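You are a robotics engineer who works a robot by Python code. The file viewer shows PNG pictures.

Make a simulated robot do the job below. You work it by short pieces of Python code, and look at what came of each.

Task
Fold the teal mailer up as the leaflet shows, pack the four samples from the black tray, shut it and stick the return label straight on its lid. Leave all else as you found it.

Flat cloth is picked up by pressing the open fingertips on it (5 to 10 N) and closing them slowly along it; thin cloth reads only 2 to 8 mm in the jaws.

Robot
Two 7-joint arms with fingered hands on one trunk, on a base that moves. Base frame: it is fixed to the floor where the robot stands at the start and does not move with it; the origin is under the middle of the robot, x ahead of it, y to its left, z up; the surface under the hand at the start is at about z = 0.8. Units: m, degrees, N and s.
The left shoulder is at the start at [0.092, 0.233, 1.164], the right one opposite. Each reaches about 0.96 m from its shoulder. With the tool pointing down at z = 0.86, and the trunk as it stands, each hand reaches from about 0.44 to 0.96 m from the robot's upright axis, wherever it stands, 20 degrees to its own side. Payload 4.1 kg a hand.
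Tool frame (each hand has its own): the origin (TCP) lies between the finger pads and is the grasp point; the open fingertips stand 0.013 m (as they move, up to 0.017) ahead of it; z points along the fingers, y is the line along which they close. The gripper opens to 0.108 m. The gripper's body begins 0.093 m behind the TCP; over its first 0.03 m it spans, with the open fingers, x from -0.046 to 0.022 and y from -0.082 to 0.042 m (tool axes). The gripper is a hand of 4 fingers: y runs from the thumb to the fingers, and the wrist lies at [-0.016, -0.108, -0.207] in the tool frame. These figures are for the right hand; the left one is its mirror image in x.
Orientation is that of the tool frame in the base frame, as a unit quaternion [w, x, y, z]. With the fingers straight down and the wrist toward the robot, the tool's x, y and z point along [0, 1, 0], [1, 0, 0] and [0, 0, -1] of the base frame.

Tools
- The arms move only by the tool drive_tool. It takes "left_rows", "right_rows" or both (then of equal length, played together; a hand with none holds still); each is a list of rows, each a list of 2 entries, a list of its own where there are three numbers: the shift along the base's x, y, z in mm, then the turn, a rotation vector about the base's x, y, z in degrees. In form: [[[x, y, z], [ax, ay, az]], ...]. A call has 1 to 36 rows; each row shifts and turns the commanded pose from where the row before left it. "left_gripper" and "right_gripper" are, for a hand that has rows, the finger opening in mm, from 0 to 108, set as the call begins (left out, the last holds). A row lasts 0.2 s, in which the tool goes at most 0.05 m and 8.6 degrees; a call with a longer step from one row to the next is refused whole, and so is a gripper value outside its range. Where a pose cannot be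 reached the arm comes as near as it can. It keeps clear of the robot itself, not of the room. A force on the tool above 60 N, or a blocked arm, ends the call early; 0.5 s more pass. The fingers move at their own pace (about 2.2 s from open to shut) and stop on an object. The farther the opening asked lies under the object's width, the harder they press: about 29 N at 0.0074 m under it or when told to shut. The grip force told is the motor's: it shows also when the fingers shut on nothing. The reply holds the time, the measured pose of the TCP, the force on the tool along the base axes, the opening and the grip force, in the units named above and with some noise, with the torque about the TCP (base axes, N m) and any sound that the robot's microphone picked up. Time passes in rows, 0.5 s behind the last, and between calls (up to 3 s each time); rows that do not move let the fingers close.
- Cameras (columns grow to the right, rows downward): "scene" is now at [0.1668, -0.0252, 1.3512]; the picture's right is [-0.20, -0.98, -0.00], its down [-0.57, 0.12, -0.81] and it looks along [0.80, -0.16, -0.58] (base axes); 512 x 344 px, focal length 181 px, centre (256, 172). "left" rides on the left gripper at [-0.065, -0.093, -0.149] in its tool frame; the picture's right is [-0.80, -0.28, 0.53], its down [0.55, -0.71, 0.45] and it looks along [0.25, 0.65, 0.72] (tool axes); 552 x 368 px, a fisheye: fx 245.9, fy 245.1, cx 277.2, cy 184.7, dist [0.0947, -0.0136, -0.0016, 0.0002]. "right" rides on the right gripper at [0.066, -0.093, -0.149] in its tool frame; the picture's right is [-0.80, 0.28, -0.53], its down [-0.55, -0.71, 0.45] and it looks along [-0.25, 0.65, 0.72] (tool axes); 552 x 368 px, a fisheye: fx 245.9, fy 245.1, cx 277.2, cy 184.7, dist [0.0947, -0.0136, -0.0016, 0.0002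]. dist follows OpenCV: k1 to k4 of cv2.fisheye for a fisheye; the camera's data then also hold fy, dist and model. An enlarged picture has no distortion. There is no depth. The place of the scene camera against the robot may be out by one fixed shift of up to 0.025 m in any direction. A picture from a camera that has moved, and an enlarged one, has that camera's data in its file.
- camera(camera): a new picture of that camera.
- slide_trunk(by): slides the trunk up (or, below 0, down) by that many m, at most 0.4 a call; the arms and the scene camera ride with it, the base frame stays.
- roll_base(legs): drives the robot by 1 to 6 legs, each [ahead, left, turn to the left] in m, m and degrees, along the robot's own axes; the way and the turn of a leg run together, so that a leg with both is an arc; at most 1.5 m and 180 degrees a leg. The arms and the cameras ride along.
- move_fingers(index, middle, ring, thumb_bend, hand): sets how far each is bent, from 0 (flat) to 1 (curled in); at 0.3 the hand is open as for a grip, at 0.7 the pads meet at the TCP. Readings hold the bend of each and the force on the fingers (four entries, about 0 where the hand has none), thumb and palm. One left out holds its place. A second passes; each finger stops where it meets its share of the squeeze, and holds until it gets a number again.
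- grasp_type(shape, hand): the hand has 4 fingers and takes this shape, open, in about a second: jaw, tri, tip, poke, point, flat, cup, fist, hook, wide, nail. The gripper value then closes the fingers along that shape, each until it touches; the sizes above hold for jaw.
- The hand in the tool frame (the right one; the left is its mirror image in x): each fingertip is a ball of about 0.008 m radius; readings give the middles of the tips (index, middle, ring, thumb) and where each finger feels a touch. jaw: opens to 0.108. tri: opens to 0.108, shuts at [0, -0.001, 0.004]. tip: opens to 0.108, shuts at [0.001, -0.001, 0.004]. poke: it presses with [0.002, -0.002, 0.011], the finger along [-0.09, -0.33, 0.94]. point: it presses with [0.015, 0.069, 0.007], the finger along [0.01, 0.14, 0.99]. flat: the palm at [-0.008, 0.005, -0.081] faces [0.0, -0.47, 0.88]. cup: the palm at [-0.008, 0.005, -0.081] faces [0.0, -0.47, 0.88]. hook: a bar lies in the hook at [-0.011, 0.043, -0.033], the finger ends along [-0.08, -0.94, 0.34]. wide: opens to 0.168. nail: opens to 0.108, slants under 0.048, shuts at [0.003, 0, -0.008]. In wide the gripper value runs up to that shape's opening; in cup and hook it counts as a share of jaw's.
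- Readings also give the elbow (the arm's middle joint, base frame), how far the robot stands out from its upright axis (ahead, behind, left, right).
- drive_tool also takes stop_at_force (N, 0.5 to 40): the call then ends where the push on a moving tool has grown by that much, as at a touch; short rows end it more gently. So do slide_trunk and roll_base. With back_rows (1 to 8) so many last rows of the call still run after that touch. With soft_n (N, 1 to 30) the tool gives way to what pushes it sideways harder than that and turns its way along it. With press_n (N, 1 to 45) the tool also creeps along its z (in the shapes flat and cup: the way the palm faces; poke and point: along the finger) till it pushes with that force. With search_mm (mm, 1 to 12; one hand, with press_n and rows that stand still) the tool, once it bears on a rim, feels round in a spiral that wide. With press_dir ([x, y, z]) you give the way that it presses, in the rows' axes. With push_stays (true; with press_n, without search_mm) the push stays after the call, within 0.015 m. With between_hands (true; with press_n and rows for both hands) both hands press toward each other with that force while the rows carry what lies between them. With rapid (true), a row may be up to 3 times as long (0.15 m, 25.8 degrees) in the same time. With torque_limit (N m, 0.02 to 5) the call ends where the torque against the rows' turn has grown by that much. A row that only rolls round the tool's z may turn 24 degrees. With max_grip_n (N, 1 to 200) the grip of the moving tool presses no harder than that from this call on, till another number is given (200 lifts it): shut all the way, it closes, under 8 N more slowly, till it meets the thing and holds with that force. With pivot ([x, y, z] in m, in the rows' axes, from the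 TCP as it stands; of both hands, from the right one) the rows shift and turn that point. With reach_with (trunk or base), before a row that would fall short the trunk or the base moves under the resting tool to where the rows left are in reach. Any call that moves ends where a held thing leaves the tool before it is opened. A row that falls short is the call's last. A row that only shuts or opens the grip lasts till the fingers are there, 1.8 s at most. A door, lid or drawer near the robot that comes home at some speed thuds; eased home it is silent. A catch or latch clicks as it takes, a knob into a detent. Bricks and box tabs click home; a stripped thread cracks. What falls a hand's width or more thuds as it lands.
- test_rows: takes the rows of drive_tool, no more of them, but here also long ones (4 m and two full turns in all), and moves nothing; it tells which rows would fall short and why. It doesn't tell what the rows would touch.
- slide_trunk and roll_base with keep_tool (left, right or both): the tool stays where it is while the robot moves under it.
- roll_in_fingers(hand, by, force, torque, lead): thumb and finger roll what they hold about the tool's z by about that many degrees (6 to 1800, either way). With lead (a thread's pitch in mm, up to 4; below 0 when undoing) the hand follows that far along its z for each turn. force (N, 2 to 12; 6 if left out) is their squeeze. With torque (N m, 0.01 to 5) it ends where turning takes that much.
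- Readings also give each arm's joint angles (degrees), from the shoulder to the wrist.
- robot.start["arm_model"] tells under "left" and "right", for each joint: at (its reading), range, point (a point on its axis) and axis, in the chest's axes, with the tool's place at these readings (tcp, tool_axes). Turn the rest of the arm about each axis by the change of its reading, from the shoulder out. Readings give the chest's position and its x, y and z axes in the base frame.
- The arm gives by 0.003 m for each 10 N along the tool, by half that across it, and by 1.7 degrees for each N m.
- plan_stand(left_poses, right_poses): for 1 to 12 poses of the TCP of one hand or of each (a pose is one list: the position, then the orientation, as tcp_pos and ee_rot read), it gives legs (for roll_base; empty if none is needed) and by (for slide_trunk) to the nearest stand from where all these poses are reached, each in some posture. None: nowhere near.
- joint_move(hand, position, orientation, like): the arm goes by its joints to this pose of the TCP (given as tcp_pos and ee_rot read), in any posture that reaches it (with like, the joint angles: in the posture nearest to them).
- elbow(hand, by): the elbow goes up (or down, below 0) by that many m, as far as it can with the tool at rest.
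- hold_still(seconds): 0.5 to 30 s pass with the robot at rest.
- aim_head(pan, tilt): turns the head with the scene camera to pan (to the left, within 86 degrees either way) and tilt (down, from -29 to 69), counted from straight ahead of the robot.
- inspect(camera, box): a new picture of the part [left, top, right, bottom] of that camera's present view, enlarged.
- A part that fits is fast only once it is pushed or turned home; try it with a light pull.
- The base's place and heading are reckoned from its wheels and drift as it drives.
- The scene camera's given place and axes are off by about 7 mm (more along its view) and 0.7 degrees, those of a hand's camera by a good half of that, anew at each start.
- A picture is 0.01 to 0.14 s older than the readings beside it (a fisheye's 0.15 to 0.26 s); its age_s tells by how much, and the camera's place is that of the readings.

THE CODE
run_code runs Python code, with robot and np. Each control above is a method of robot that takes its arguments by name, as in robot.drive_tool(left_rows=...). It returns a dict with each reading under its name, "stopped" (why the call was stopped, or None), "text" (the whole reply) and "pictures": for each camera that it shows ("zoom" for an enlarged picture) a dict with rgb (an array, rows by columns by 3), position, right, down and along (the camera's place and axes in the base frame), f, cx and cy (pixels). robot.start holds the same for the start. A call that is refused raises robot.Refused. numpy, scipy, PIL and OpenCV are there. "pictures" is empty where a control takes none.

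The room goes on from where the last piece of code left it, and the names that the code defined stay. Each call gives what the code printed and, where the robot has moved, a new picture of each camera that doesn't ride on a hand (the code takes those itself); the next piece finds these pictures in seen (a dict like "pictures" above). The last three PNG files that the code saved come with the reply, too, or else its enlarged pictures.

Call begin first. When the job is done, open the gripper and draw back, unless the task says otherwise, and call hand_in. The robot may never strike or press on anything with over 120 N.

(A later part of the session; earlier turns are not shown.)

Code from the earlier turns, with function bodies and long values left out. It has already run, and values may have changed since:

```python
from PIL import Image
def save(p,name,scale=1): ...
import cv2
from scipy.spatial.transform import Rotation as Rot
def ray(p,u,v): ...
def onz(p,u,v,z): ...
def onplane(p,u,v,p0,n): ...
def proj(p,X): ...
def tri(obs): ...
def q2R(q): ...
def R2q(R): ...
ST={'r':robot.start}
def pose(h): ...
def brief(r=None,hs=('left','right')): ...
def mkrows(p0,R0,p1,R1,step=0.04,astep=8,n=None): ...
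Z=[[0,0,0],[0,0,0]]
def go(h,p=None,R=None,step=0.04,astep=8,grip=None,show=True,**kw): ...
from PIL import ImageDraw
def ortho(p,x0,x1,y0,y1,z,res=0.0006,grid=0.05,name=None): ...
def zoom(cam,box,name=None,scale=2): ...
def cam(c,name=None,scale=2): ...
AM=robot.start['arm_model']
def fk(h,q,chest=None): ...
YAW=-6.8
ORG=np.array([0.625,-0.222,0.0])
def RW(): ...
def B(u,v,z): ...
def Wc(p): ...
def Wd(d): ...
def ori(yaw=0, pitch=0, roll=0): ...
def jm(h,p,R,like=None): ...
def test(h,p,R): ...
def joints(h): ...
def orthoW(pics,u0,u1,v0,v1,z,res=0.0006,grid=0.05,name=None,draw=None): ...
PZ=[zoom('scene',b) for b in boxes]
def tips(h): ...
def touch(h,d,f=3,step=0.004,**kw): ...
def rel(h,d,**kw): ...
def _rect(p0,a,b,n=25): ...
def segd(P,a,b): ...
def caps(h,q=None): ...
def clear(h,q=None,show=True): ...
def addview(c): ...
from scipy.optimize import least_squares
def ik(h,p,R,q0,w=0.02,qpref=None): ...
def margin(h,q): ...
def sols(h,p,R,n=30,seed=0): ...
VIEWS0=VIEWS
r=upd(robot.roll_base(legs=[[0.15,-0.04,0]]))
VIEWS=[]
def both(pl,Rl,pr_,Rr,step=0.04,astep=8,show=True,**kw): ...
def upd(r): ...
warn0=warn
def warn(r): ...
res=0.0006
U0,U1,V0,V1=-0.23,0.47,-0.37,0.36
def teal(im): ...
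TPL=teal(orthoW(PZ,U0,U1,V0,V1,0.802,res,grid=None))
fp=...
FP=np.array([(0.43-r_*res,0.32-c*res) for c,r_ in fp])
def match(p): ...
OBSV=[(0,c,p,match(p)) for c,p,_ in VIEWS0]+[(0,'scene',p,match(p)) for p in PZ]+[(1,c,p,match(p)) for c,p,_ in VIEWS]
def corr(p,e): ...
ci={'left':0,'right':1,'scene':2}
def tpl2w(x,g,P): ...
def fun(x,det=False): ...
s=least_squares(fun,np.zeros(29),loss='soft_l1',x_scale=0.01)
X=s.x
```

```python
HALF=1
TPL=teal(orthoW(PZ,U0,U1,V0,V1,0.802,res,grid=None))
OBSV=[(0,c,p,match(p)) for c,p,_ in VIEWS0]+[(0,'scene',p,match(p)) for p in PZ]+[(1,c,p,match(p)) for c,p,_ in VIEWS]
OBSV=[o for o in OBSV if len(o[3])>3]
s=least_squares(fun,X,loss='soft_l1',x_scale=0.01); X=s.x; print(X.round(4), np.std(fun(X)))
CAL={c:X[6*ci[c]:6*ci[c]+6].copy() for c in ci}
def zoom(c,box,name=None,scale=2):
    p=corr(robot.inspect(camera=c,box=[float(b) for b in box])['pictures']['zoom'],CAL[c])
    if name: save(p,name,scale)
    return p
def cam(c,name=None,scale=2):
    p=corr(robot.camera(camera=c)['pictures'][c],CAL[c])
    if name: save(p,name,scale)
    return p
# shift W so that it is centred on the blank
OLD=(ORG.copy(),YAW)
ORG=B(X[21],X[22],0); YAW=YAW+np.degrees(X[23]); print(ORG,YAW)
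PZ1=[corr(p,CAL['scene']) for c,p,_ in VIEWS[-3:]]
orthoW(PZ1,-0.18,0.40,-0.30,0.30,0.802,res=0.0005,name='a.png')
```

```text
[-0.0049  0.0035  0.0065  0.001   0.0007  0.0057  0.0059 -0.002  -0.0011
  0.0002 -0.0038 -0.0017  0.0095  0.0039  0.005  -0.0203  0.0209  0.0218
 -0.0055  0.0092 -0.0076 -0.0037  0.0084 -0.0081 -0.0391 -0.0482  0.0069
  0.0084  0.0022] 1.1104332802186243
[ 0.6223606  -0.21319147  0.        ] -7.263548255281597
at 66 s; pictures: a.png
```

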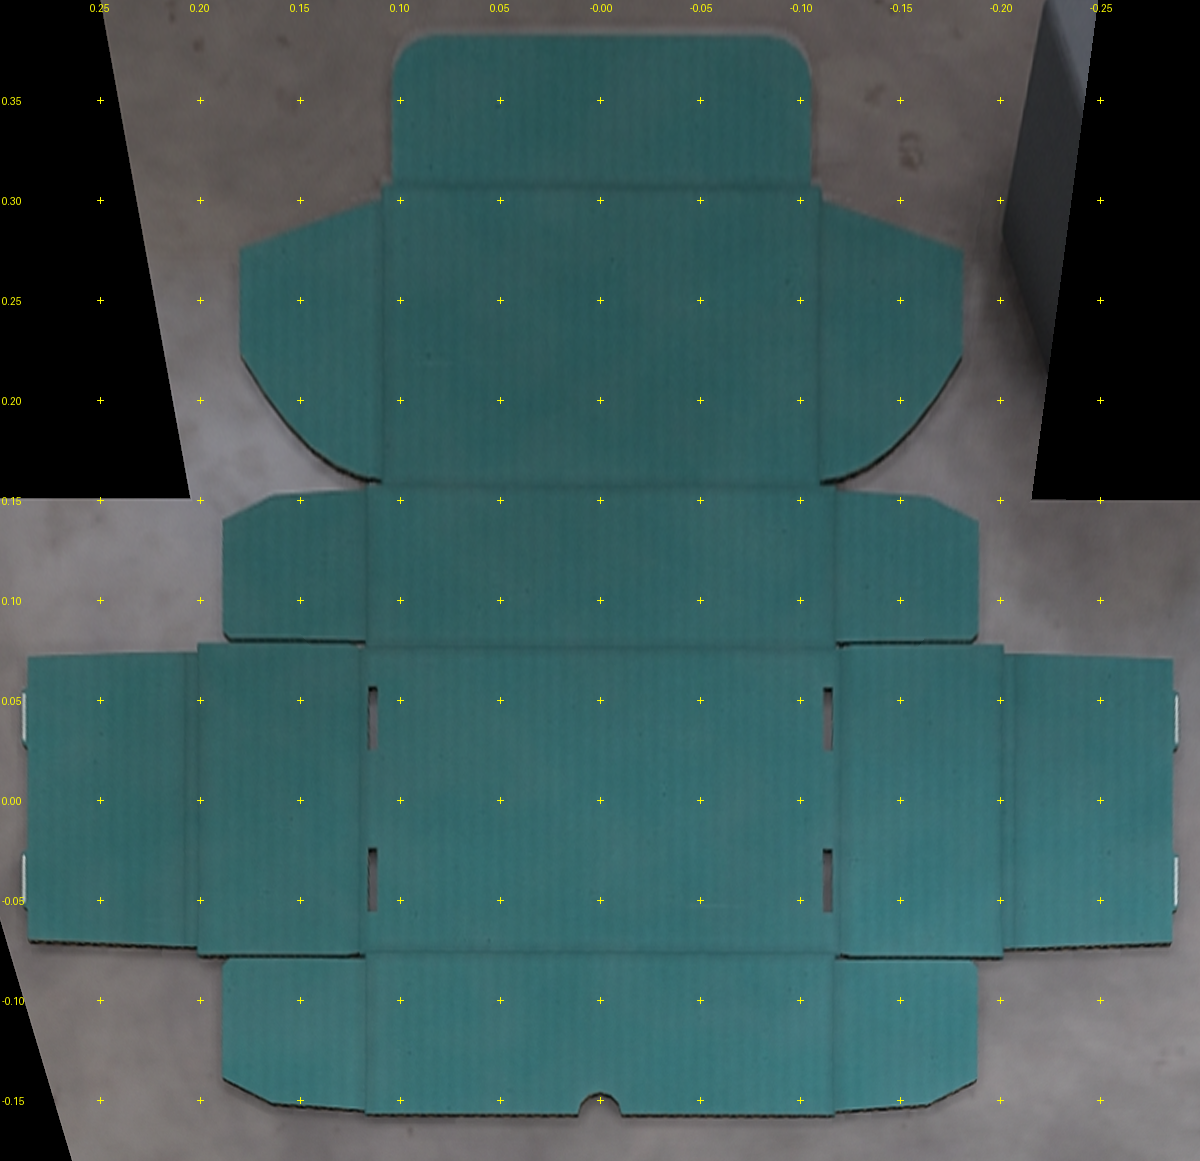

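```python
ZT=0.800
def hinge(p,ax,deg):
    R=Rot.from_rotvec(np.array(ax,float)*np.radians(deg)).as_matrix(); M=np.eye(4); M[:3,:3]=R; M[:3,3]=np.array(p)-R@np.array(p); return M
BX=dict(u=0,v=0,yaw=0,z=0.001,F=0,Bk=0,eFL=0,eFR=0,eBL=0,eBR=0,sL=0,sR=0,pL=0,pR=0,iL=0,iR=0,lid=0,wL=0,wR=0,tk=0)
def panels(b=None):
    b=b or BX
    M0=hinge([0,0,0],[0,0,1],b['yaw']); M0[:3,3]=[b['u'],b['v'],ZT+b['z']]
    P={}
    P['base']=(M0,[(-.076,-.12),(-.076,.12),(.076,.12),(.076,-.12)])
    MF=M0@hinge([-.076,0,0],[0,1,0],b['F']); P['F']=(MF,[(-.076,-.117),(-.1565,-.117),(-.1565,.117),(-.076,.117)])
    MB=M0@hinge([.076,0,0],[0,-1,0],b['Bk']); P['Bk']=(MB,[(.076,-.117),(.157,-.117),(.157,.117),(.076,.117)])
    ML=MB@hinge([.157,0,0],[0,-1,0],b['lid']); P['lid']=(ML,[(.157,-.1095),(.307,-.1095),(.307,.1095),(.157,.1095)])
    P['tk']=(ML@hinge([.307,0,0],[0,-1,0],b['tk']),[(.307,-.1045),(.362,-.1045),(.377,-.099),(.383,-.085),(.383,.085),(.377,.099),(.362,.1045),(.307,.1045)])
    for s,n in ((1,'L'),(-1,'R')):
        e=[(.079,.117),(.079,.1885),(.139,.1885),(.152,.164),(.155,.117)]
        P['eF'+n]=(MF@hinge([0,s*.117,0],[s,0,0],b['eF'+n]),[(-a,s*c) for a,c in e])
        P['eB'+n]=(MB@hinge([0,s*.117,0],[s,0,0],b['eB'+n]),[(a,s*c) for a,c in e])
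        P['w'+n]=(ML@hinge([0,s*.1095,0],[s,0,0],b['w'+n]),[(a,s*c) for a,c in [(.16,.1095),(.163,.125),(.174,.143),(.194,.162),(.222,.1805),(.276,.1805),(.301,.1095)]])
        MS=M0@hinge([0,s*.12,0],[s,0,0],b['s'+n]); P['s'+n]=(MS,[(-.078,s*.12),(-.078,s*.201),(.078,s*.201),(.078,s*.12)])
        MP=MS@hinge([0,s*.201,0],[s,0,0],b['p'+n]); P['p'+n]=(MP,[(-.074,s*.201),(-.074,s*.2075),(.074,s*.2075),(.074,s*.201)])
        MI=MP@hinge([0,s*.2075,0],[s,0,0],b['i'+n]); P['i'+n]=(MI,[(-.074,s*.2075),(-.071,s*.286),(.071,s*.286),(.074,s*.2075)])
    return {k:np.array([(M@[a,c,0,1])[:3] for a,c in poly]) for k,(M,poly) in P.items()}
def BB(P): return ORG+RW().apply(np.array(P,float))
def overlay(p,name,b=None,scale=2,pts=None,only=None):
    I=Image.fromarray(p['rgb']).resize((int(p['rgb'].shape[1]*scale),int(p['rgb'].shape[0]*scale)),Image.LANCZOS); D=ImageDraw.Draw(I)
    for k,poly in panels(b).items():
        if only is not None and k not in only: continue
        poly=np.vstack([poly,poly[:1]]); d=np.vstack([np.linspace(poly[i],poly[i+1],6) for i in range(len(poly)-1)])
        D.line([tuple(q) for q in proj(p,BB(d))*scale],fill=(255,200,0))
    for q in (pts if pts is not None else []):
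        a=proj(p,BB(q))*scale; D.ellipse([a[0]-3,a[1]-3,a[0]+3,a[1]+3],outline=(255,0,0))
    I.save(name)
def zat(c,P,half,name=None,scale=2,ov=False,pts=None):
    p=cam(c); a=proj(p,BB(P)); Hh,Ww=p['rgb'].shape[:2]; w=half; h=half*Hh/Ww
    x=np.clip(a[0],w,Ww-w); y=np.clip(a[1],h,Hh-h)
    z=zoom(c,[x-w,y-h,x+w,y+h])
    if name:
        if ov: overlay(z,name,scale=scale,pts=pts,only=None if ov is True else ov)
        else: save(z,name,scale)
    return z
def tipto(h,i,P,R):  # TCP position that puts fingertip i's centre at W point P
    return BB(P)-R.apply(ST['r'][h+'_fingertips'][i])
upd(robot.grasp_type(shape='jaw',hand='left')); upd(robot.grasp_type(shape='nail',hand='right'))
r=upd(robot.drive_tool(left_rows=[Z]*6,right_rows=[Z]*6,left_gripper=70,right_gripper=46)); print(r['left_fingertips'],r['right_fingertips'])
both(B(0.03,0.05,0.90),ori(-60),B(-0.16,-0.07,0.90),ori(10)); clear('left'); clear('right'); joints('left'); joints('right')
zat('scene',[-0.08,0,0.86],70,'a.png',ov=True,pts=list(tips('left'))+list(tips('right')))
cam('left','b.png'); cam('right','c.png')
```

```text
[[-0.0095, 0.0432, 0.0051], [0.0103, 0.0422, 0.0037], [0.0272, 0.0442, 0.0009], [0.0053, -0.0424, 0.0031]] [[0.0, 0.0312, -0.0078], [-0.0095, -0.0041, -0.0516], [-0.0268, -0.0082, -0.0602], [-0.0027, -0.0322, -0.0088]]
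t 73.2 stopped: None
  left pos [0.6571, -0.1676, 0.8994] q [0.0, 0.98, 0.199, 0.0] F [-0.2, -0.5, 0.5] open 0.0711 grip 0.0
  right pos [0.4523, -0.2614, 0.9] q [0.001, 0.689, 0.725, -0.001] F [0.0, 0.0, 0.4] open 0.0475 grip 0.1
   clear left {'glass': (0.086, 'fore')}
   clear right {}
   left q [57.1, 28.3, -41.9, 68.9, 70.9, -64.2, -24.0] elbow [-0.331  0.288  1.091] wrist [-0.015  0.154  1.108]
   right q [95.3, 36.2, -120.7, 118.0, 30.3, -57.4, 122.3] elbow [-0.285 -0.375  1.315] wrist [-0.269 -0.103  1.11 ]
at 73 s; pictures: scene, a.png, b.png, c.png
```

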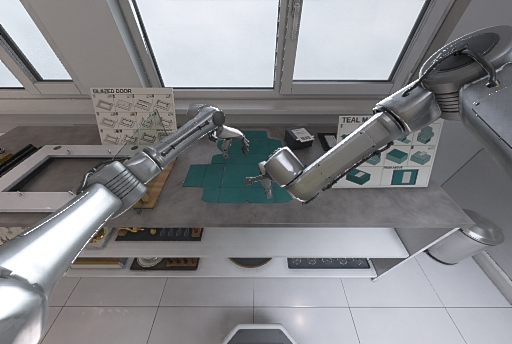

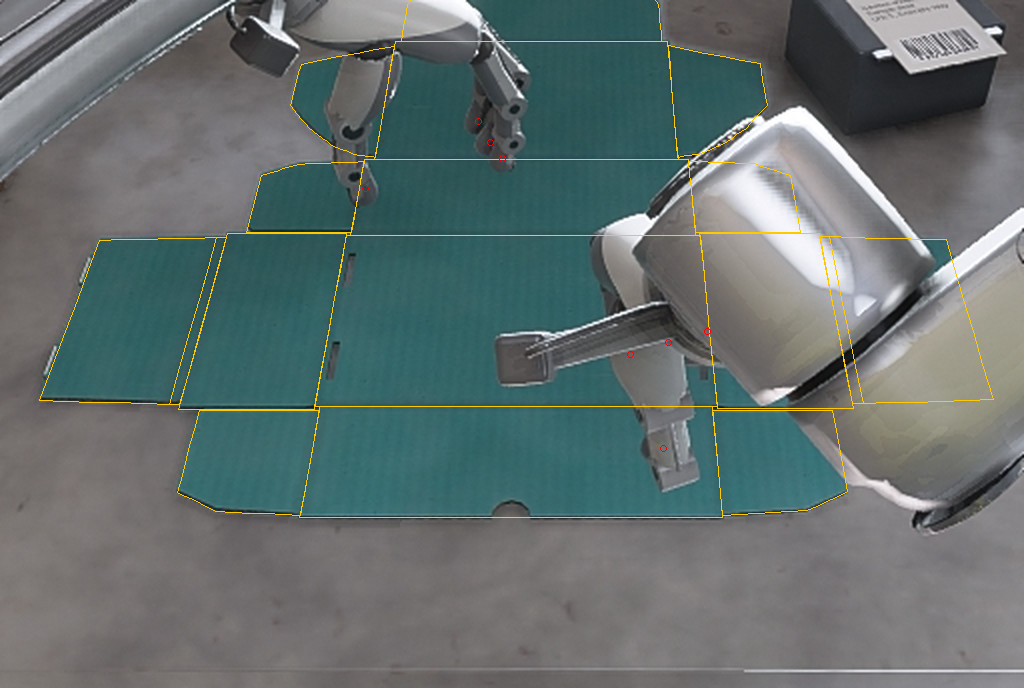

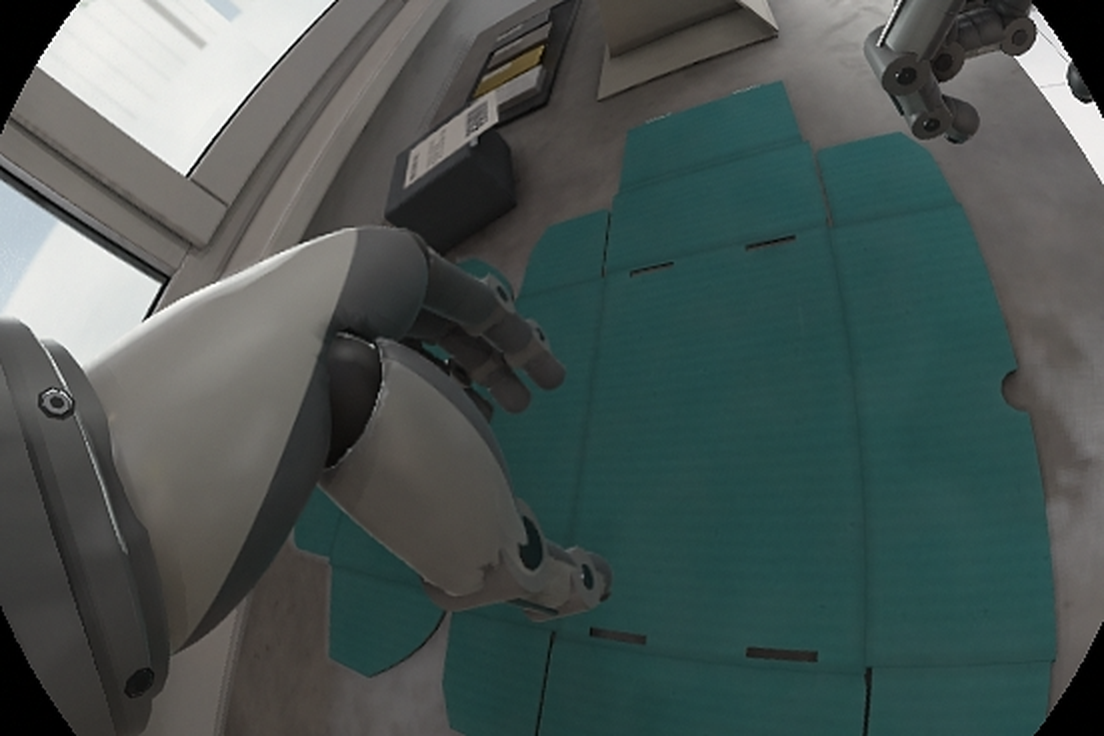

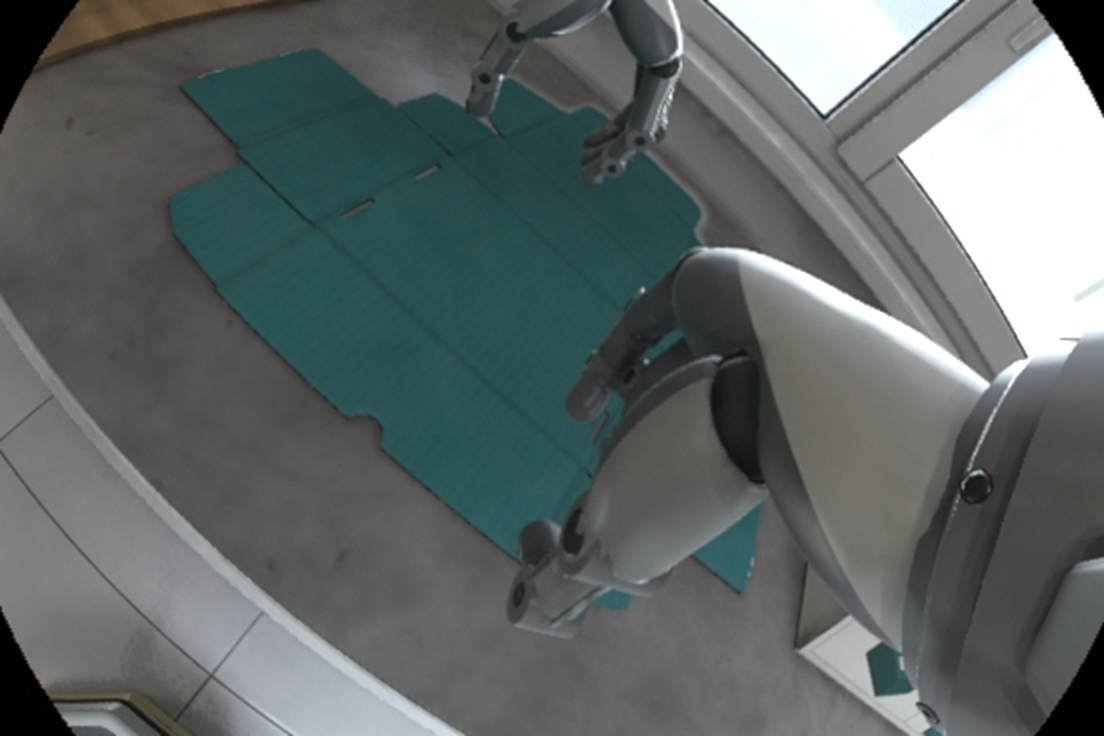

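```python
def ikz(h,p,R,q0,ez):
    lo,hi=np.array(AM[h]['range']).T; Rm=R.as_matrix()
    def f(q):
        t,T,pts,_=fk(h,q)
        return np.r_[(t-p)*1000,Rot.from_matrix(T@Rm.T).as_rotvec(degrees=True)*3,(pts[3][2]-ez)*100]
    s=least_squares(f,np.clip(q0,lo+1,hi-1),bounds=(lo,hi),max_nfev=60); return s.x,np.linalg.norm(f(s.x)[:6])
def scan(h,p,R):
    q=np.array(ST['r'][h+'_joint angles']); e0=ST['r'][h+'_elbow'][2]
    for ez in np.arange(e0-0.05,e0+0.31,0.05):
        q,e=ikz(h,p,R,q,ez); pts=fk(h,q)[2]; print(round(ez,2),q.round(0),round(e,1),Wc(pts[3]).round(3),'clr',round(clear(h,q,False),3))
scan('left',*pose('left')); print(); scan('left',B(0.03,0.05,0.813),ori(-60))
```

```text
1.04 [ 52.  14. -16.  65.  50. -79. -34.] 0.0 [-0.342  0.217  1.044] clr 0.146
1.09 [ 58.  28. -43.  68.  71. -64. -24.] 0.0 [-0.328  0.284  1.094] clr 0.089
1.14 [ 65.  34. -61.  69.  85. -52. -21.] 0.0 [-0.316  0.307  1.144] clr 0.081
1.19 [ 73.  38. -78.  69.  98. -42. -22.] 0.0 [-0.304  0.31   1.194] clr 0.102
1.24 [ 83.  37. -95.  67. 116. -33. -27.] 0.0 [-0.293  0.293  1.244] clr 0.142
1.29 [  93.   32. -117.   61.  153.  -28.  -49.] 0.0 [-0.281  0.243  1.294] clr 0.192
1.34 [  96.   30. -122.   58.  164.  -28.  -55.] 0.8 [-0.279  0.227  1.303] clr 0.196
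1.39 [  96.   30. -123.   59.  164.  -27.  -55.] 1.7 [-0.279  0.227  1.305] clr 0.197

1.04 [ 52.  17. -30.  54.  61. -64. -38.] 0.0 [-0.344  0.228  1.044] clr 0.135
1.09 [ 60.  27. -57.  57.  82. -50. -31.] 0.0 [-0.324  0.27   1.094] clr 0.095
1.14 [ 68.  30. -78.  57. 101. -39. -32.] 0.0 [-0.306  0.276  1.144] clr 0.096
1.19 [ 78.  29. -99.  53. 129. -30. -43.] 0.0 [-0.288  0.252  1.194] clr 0.133
1.24 [  85.   24. -119.   46.  164.  -30.  -62.] 0.5 [-0.278  0.208  1.222] clr 0.178
1.29 [  85.   24. -119.   46.  164.  -29.  -62.] 1.5 [-0.278  0.209  1.224] clr 0.178
1.34 [  86.   24. -120.   47.  164.  -28.  -61.] 2.5 [-0.277  0.21   1.226] clr 0.179
1.39 [  86.   24. -120.   48.  164.  -28.  -61.] 3.5 [-0.277  0.21   1.229] clr 0.18
at 73 s; pictures: none, as the robot has not moved
```

```python
go('left',B(0.03,0.05,0.826),ori(-60,-1.0))
touch('left',[0,0,-0.02],5,0.002); print(tips('left').round(4),ST['r']['left_finger forces']); clear('left')
Rr=ori(0,8)
go('right',tipto('right',3,[-0.175,-0.05,0.825],Rr),Rr)
touch('right',[0,0,-0.022],2,0.002); print(tips('right').round(4),ST['r']['right_finger forces'])
r=upd(robot.hold_still(seconds=1)); brief(); print(r['left_finger forces'],r['right_finger forces'])
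zat('left',[-0.17,-0.05,0.81],45,'a.png')
zat('right',[-0.17,-0.05,0.81],45,'b.png')
```

```text
t 74.1 stopped: None
  left pos [0.6584, -0.1678, 0.8238] q [-0.009, 0.981, 0.195, -0.002] F [0.1, -0.1, 0.2] open 0.0711 grip 0.0
t 76.1 stopped: stopped in row 8 (left hand): the force on the tool changed by as much as was asked; the commanded pose now lies on the row's line, as far along as the tool got
  left pos [0.6606, -0.1671, 0.817] q [-0.006, 0.981, 0.195, -0.001] F [-0.1, 0.1, 1.2] open 0.0708 grip 0.1
[[0.0463 0.0102 0.811 ]
 [0.0602 0.0182 0.8127]
 [0.0776 0.0257 0.8156]
 [0.0157 0.09   0.8144]] [0.0, 0.9, 0.1, 0.0, 0.0, 0.0]
   clear left {'glass': (0.109, 'fore')}
t 77.3 stopped: None
  right pos [0.4764, -0.2426, 0.8208] q [0.052, 0.748, 0.66, 0.048] F [0.4, 0.1, 0.7] open 0.0475 grip 0.1
t 79.8 stopped: stopped in row 10 (right hand): the force on the tool changed by as much as was asked; the commanded pose now lies on the row's line, as far along as the tool got
  right pos [0.4762, -0.2425, 0.8044] q [0.052, 0.748, 0.66, 0.048] F [-0.2, -0.4, 0.6] open 0.0462 grip 0.0
[[-0.1115 -0.0475  0.8165]
 [-0.1526 -0.0572  0.8549]
 [-0.1578 -0.0746  0.8628]
 [-0.1737 -0.0495  0.8087]] [0.0, 0.0, 0.1, 0.0, 0.6, 0.1]
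t 80.8 stopped: None
  left pos [0.6591, -0.1664, 0.8167] q [-0.006, 0.981, 0.195, -0.001] F [0.1, 0.2, 1.8] open 0.07 grip 0.1
  right pos [0.4762, -0.2424, 0.8043] q [0.052, 0.748, 0.66, 0.048] F [0.3, -0.1, 0.2] open 0.0476 grip 0.1
[0.0, 1.1, 0.1, 0.1, 0.0, 0.0] [0.0, 0.0, 0.0, 0.0, 0.0, 0.0]
at 81 s; pictures: scene, a.png, b.png
```

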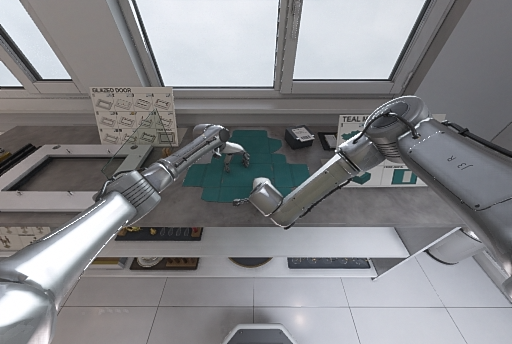

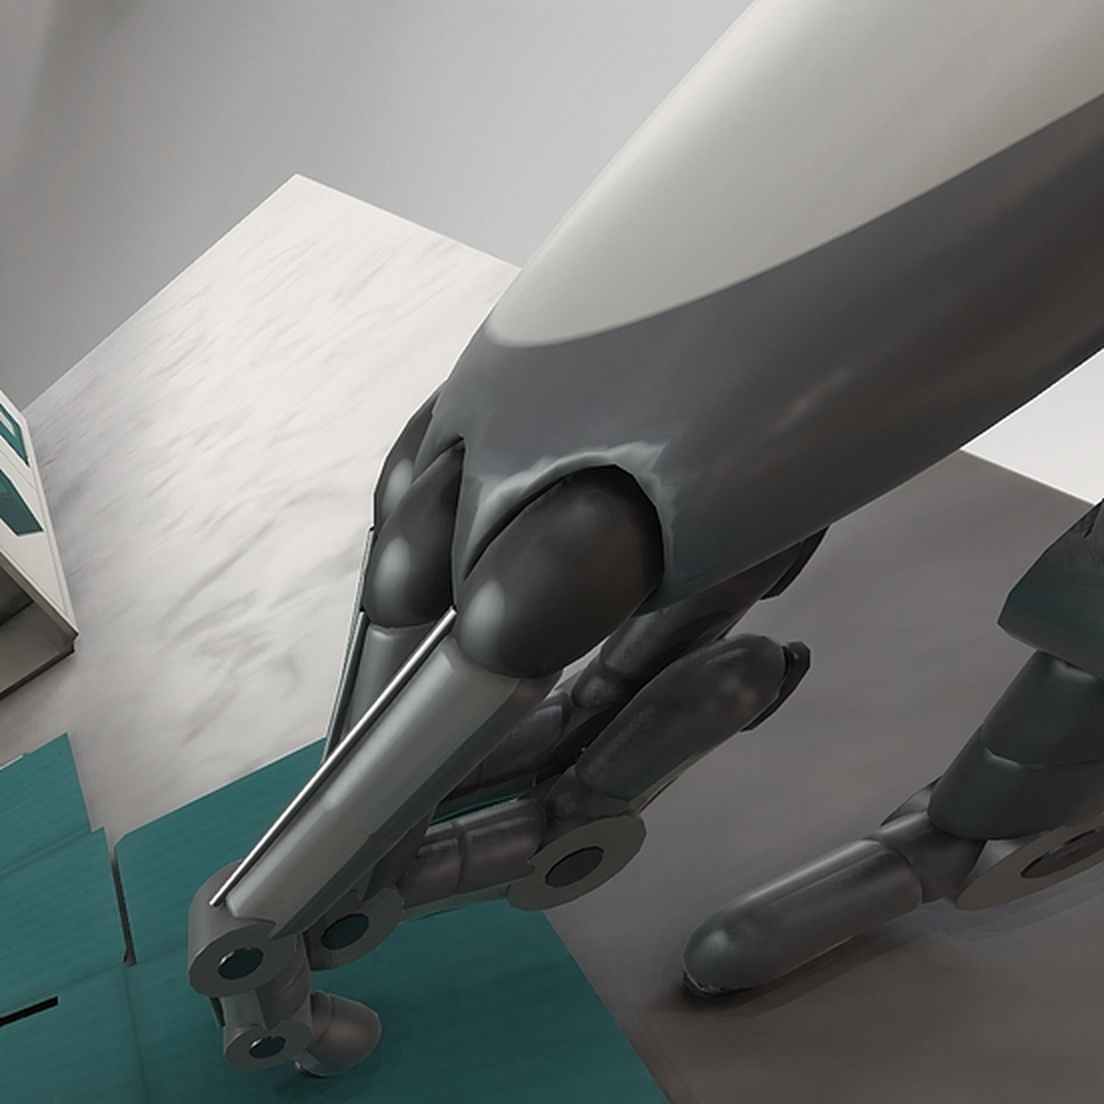

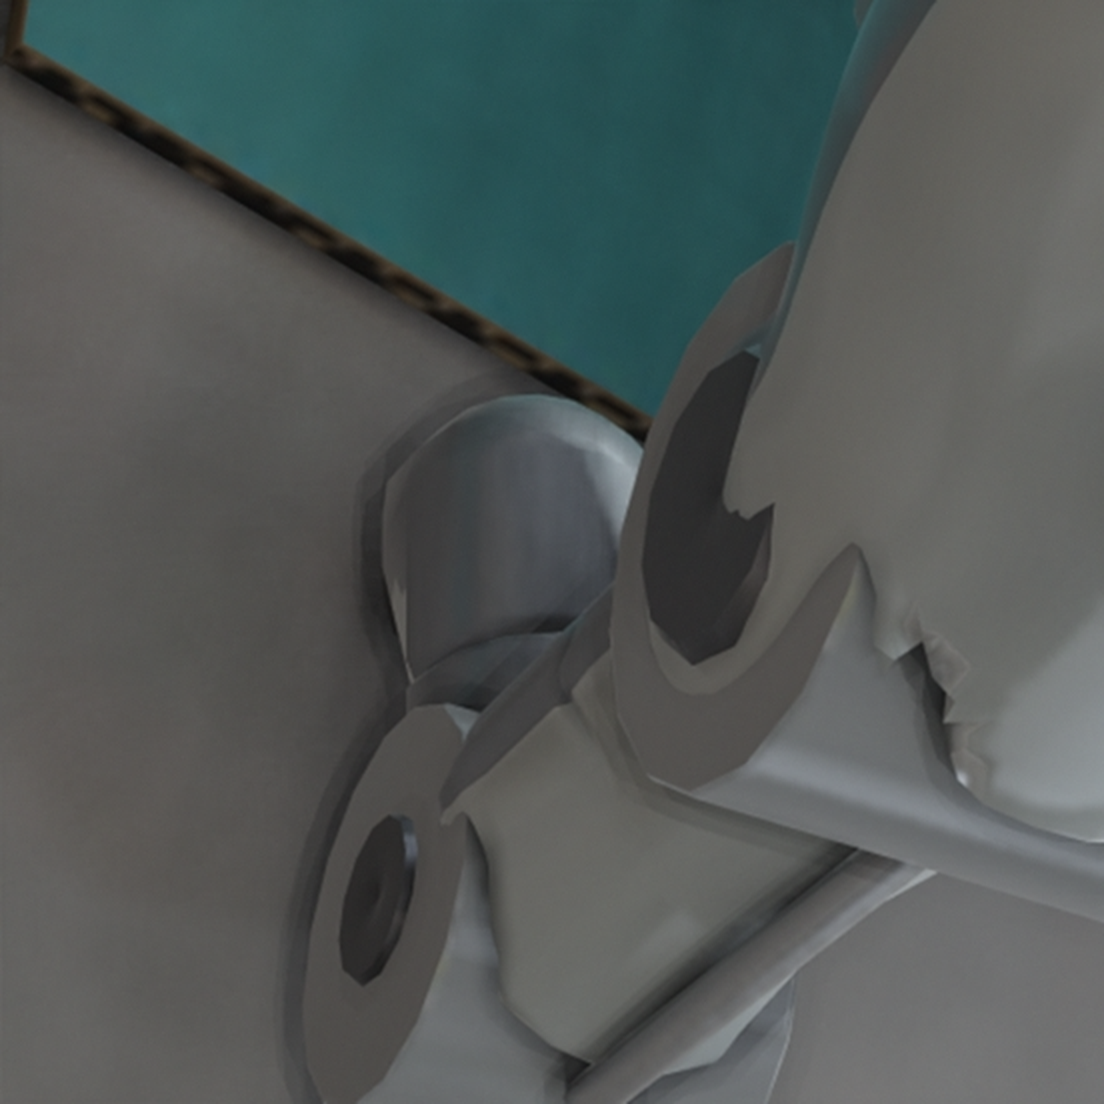

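```python
def drv(h,d=(0,0,0),n=1,rot=(0,0,0),show=True,tail=0,**kw):
    d=RW().apply(d)*1000/n; rot=RW().apply(rot)/n
    r=upd(robot.drive_tool(**{h+'_rows':[[list(map(float,d)),list(map(float,rot))]]*n+[Z]*tail},**kw))
    if show: st(h)
    return r
def st(*hs):
    r=ST['r']
    for h in hs or ('left','right'):
        t=tips(h); print(h,'tcp',Wc(r[h+'_tcp_pos']).round(4),'F',Wd(r[h+'_contact_force']).round(1),'idx',t[0].round(4),'thb',t[3].round(4),'ff',r[h+'_finger forces'],'op',r[h+'_opening'],('STOP '+r['stopped'][:60]) if r['stopped'] else '')
drv('left',[0,0,-0.003],2,rot=np.array([np.sin(np.radians(-60))*-1,np.cos(np.radians(-60)),0])*2.0,tail=2)
drv('right',[0,0,-0.001],1,tail=2)
drv('right',[0.008,0,0],4,tail=2)
drv('right',[0.005,0,0],4,tail=2)
zat('left',[-0.16,-0.05,0.805],25,'a.png',1.5)
st()
```

```text
left tcp [0.0321 0.0501 0.8168] F [-0.3  0.1  8.1] idx [0.0442 0.0098 0.8093] thb [0.0156 0.0897 0.8152] ff [4.5, 3.9, 0.0, 0.0, 0.0, 0.0] op 0.0706 
right tcp [-0.1408 -0.0476  0.804 ] F [-0.8 -1.2  1.4] idx [-0.111  -0.0476  0.8161] thb [-0.1735 -0.0501  0.8088] ff [0.1, 0.0, 0.0, 0.1, 2.1, 0.1] op 0.0469 
right tcp [-0.1322 -0.0475  0.8048] F [-0.9 -0.8  2.6] idx [-0.1024 -0.0475  0.8168] thb [-0.1635 -0.0492  0.8098] ff [0.0, 0.1, 0.0, 0.0, 2.8, 0.0] op 0.0464 
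right tcp [-0.1294 -0.0484  0.8054] F [-2.1 -0.3  2.4] idx [-0.0996 -0.0483  0.8175] thb [-0.163  -0.0507  0.8097] ff [0.0, 0.0, 0.0, 0.0, 4.4, 0.0] op 0.0477 
left tcp [0.0319 0.0504 0.8168] F [0.5 1.2 7.4] idx [0.0447 0.0098 0.8114] thb [0.0155 0.09   0.8153] ff [0.3, 7.1, 0.0, 0.1, 0.0, 0.0] op 0.0702 
right tcp [-0.1294 -0.0484  0.8054] F [-2.1 -0.3  2.4] idx [-0.0996 -0.0483  0.8175] thb [-0.163  -0.0507  0.8097] ff [0.0, 0.0, 0.0, 0.0, 4.4, 0.0] op 0.0477
at 87 s; pictures: scene, a.png
```

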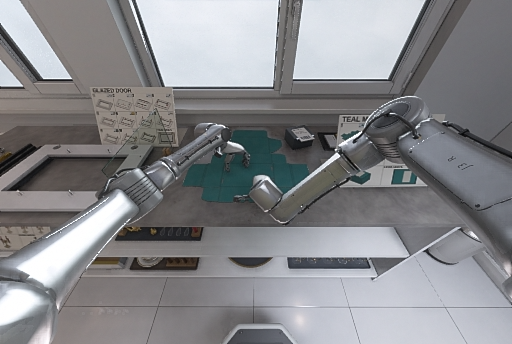

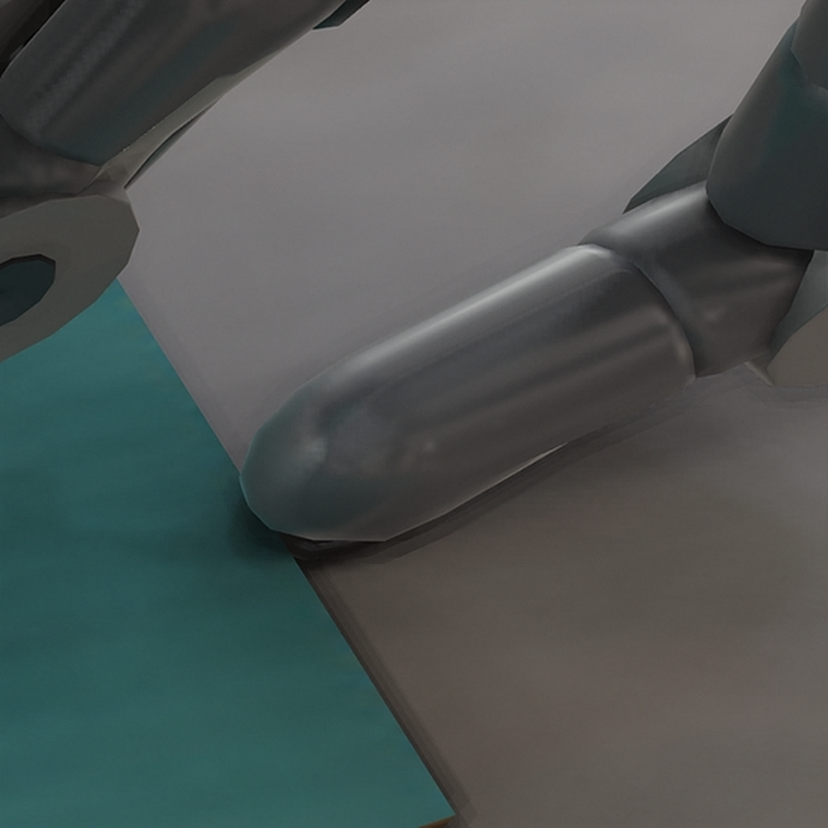

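```python
drv('right',[0.0015,0,0],2,tail=2)
drv('right',[0.0005,0,0.008],4,tail=2)
zat('left',[-0.16,-0.05,0.805],25,'a.png',1.5)
zat('right',[-0.16,-0.02,0.805],60,'b.png',1.5)
st()
```

```text
right tcp [-0.129  -0.0486  0.8057] F [-4.6 -0.4  4.3] idx [-0.0991 -0.0486  0.8177] thb [-0.1631 -0.0514  0.8099] ff [0.0, 0.0, 0.0, 0.1, 7.5, 0.0] op 0.0473 
right tcp [-0.1271 -0.0479  0.8107] F [-4.2 -0.9 -0.8] idx [-0.0973 -0.0478  0.8227] thb [-0.1597 -0.0501  0.815 ] ff [0.1, 0.0, 0.1, 0.0, 4.4, 0.1] op 0.0479 
left tcp [0.0323 0.05   0.8169] F [1.4 1.1 7.1] idx [0.045  0.0089 0.8118] thb [0.0159 0.0895 0.8154] ff [0.4, 7.1, 0.1, 0.0, 0.1, 0.1] op 0.0706 
right tcp [-0.1271 -0.0479  0.8107] F [-4.2 -0.9 -0.8] idx [-0.0973 -0.0478  0.8227] thb [-0.1597 -0.0501  0.815 ] ff [0.1, 0.0, 0.1, 0.0, 4.4, 0.1] op 0.0479
at 89 s; pictures: scene, a.png, b.png
```

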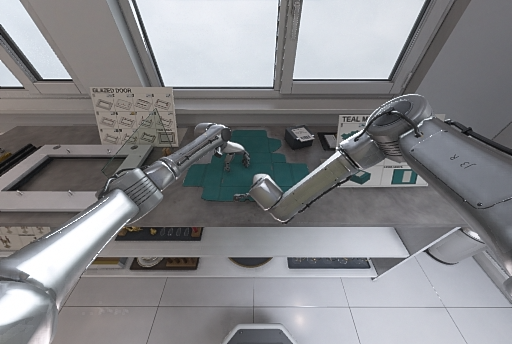

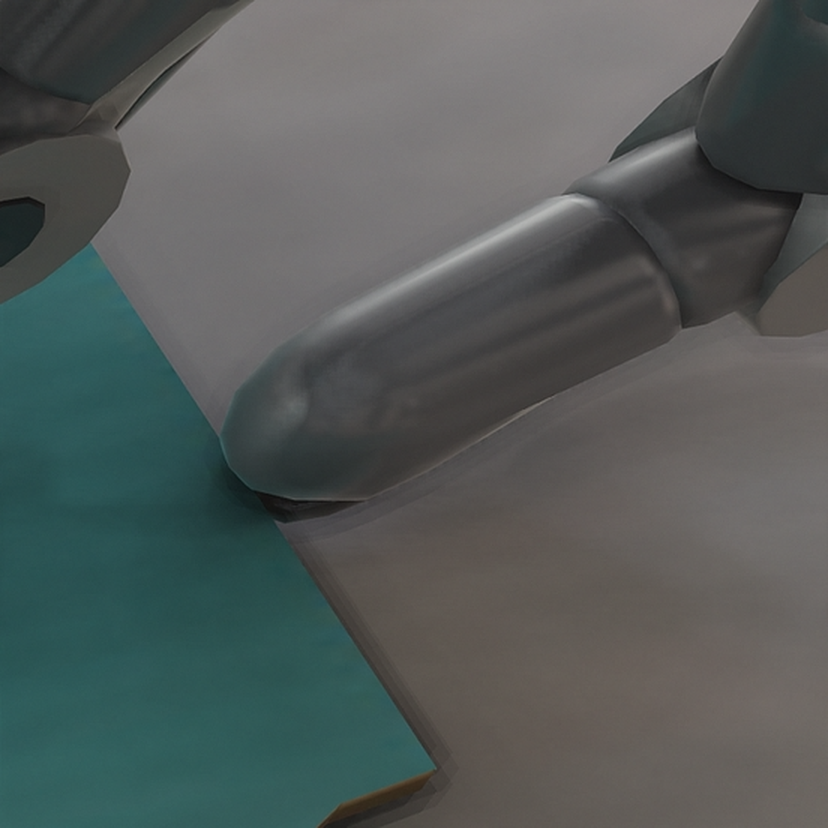

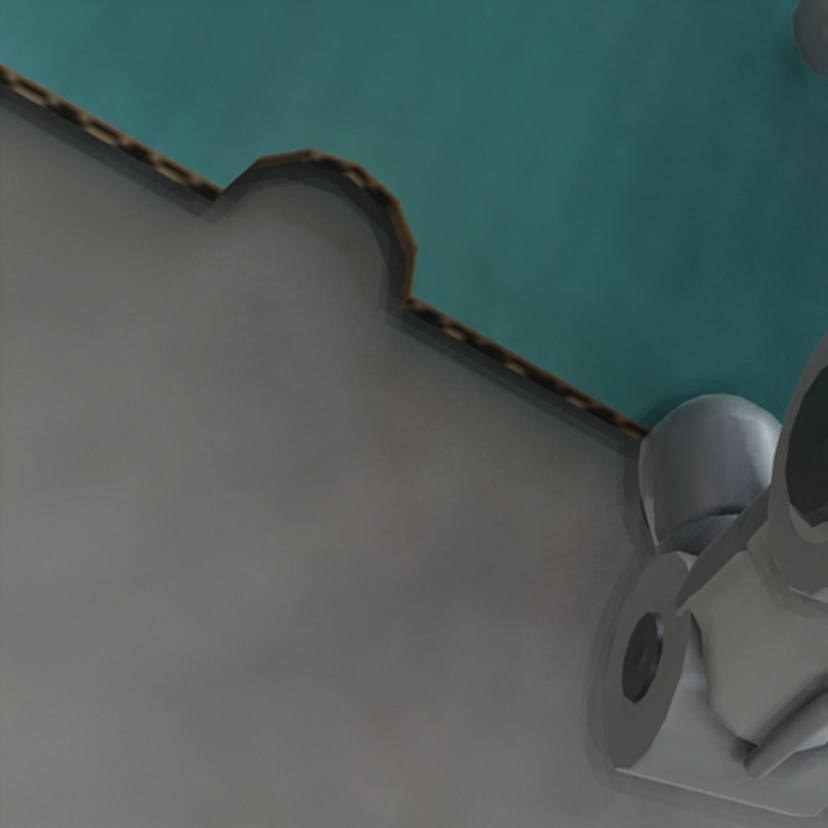

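```python
def path(h,pts,rots=None,tail=2,show=True,**kw):
    # pts: successive W offsets (absolute list, first = present)
    pts=np.array(pts,float); d=RW().apply(np.diff(pts,axis=0))*1000
    rows=[[list(map(float,d[i])),[0,0,0] if rots is None else list(map(float,RW().apply(rots[i])))] for i in range(len(d))]+[Z]*tail
    r=upd(robot.drive_tool(**{h+'_rows':rows},**kw))
    if show: st(h)
    return r
def arcF(a0,a1,r0,r1,n): return [[-r*np.cos(a),0,r*np.sin(a)] for a,r in zip(np.radians(np.linspace(a0,a1,n+1)),np.linspace(r0,r1,n+1))]
path('right',arcF(9.5,22,0.085,0.0855,6))
zat('left',[-0.15,-0.05,0.82],35,'a.png',1.5)
path('right',arcF(22,40,0.0855,0.086,8))
zat('left',[-0.14,-0.05,0.84],45,'b.png',1.5)
st()
```

```text
right tcp [-0.1233 -0.0477  0.8294] F [ 0.2 -0.3  0.4] idx [-0.0935 -0.0477  0.8415] thb [-0.1544 -0.0489  0.8336] ff [0.1, 0.0, 0.0, 0.1, 0.0, 0.0] op 0.0459 
right tcp [-0.1077 -0.0484  0.8519] F [ 0.6 -0.   0.4] idx [-0.0779 -0.0484  0.864 ] thb [-0.1388 -0.0496  0.8561] ff [0.1, 0.0, 0.0, 0.0, 0.1, 0.2] op 0.0459 
left tcp [0.0323 0.0499 0.8167] F [ 1.4 -0.4  7.1] idx [0.0458 0.009  0.811 ] thb [0.0158 0.0894 0.8151] ff [0.1, 7.4, 0.0, 0.0, 0.1, 0.0] op 0.07 
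right tcp [-0.1077 -0.0484  0.8519] F [ 0.6 -0.   0.4] idx [-0.0779 -0.0484  0.864 ] thb [-0.1388 -0.0496  0.8561] ff [0.1, 0.0, 0.0, 0.0, 0.1, 0.2] op 0.0459
at 94 s; pictures: scene, a.png, b.png
```

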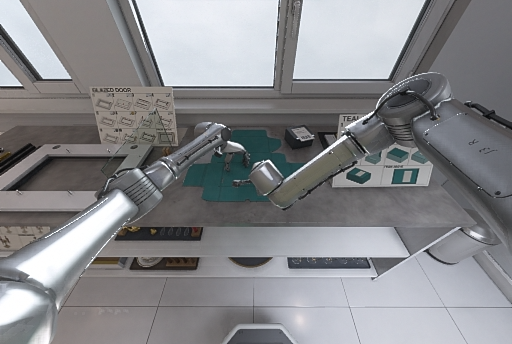

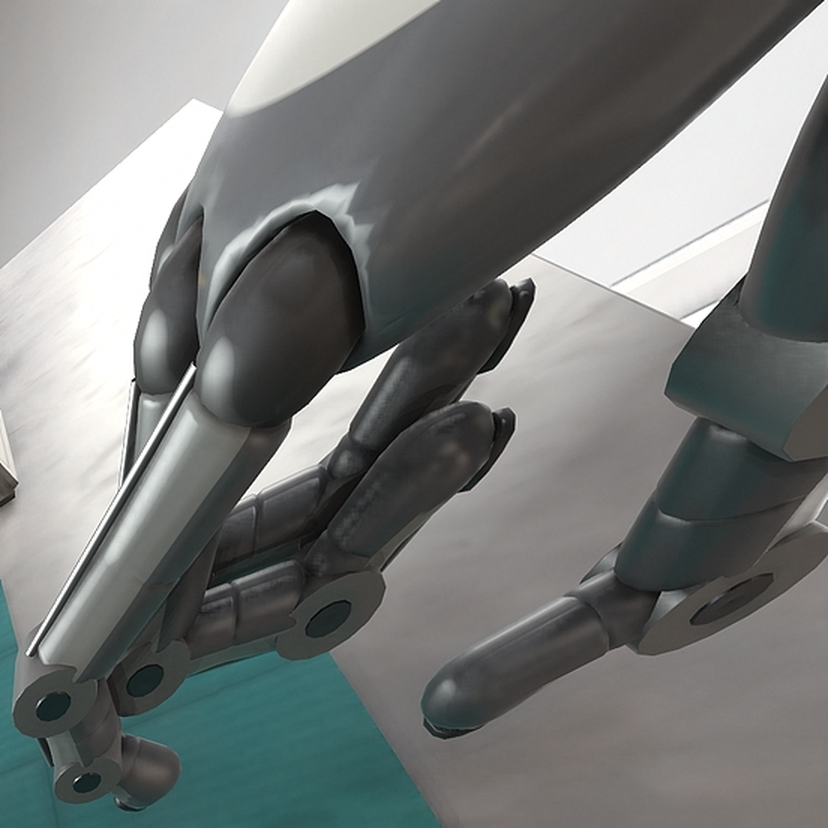

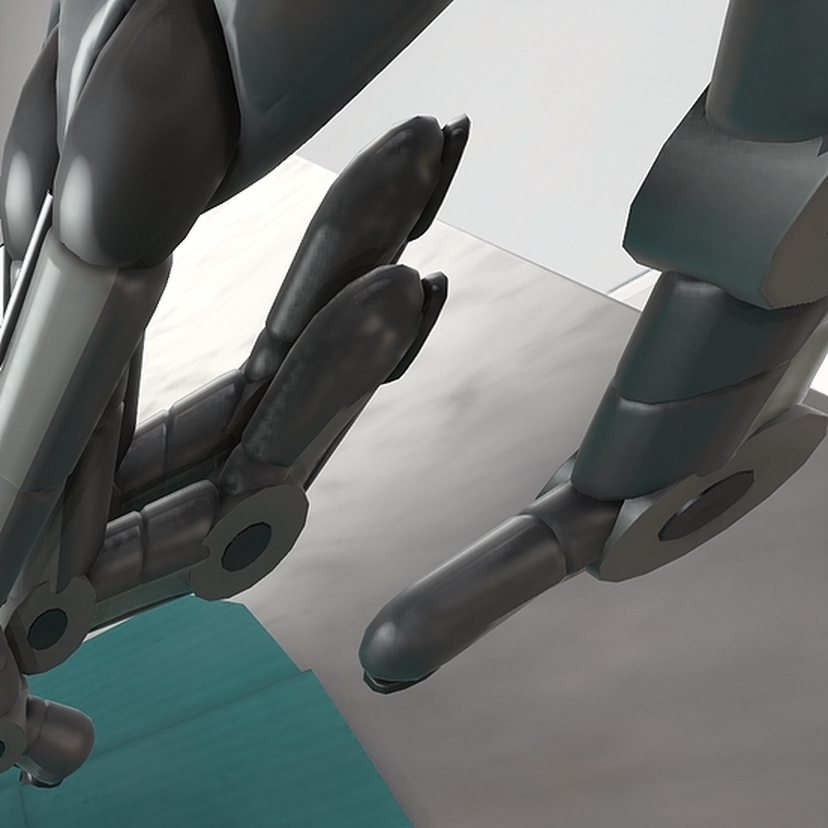

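```python
zat('scene',[0,0,0.8],80,'a.png',ov=True)
overlay(cam('left'),'b.png'); overlay(cam('right'),'c.png')
```

```text
at 94 s; pictures: a.png, b.png, c.png
```

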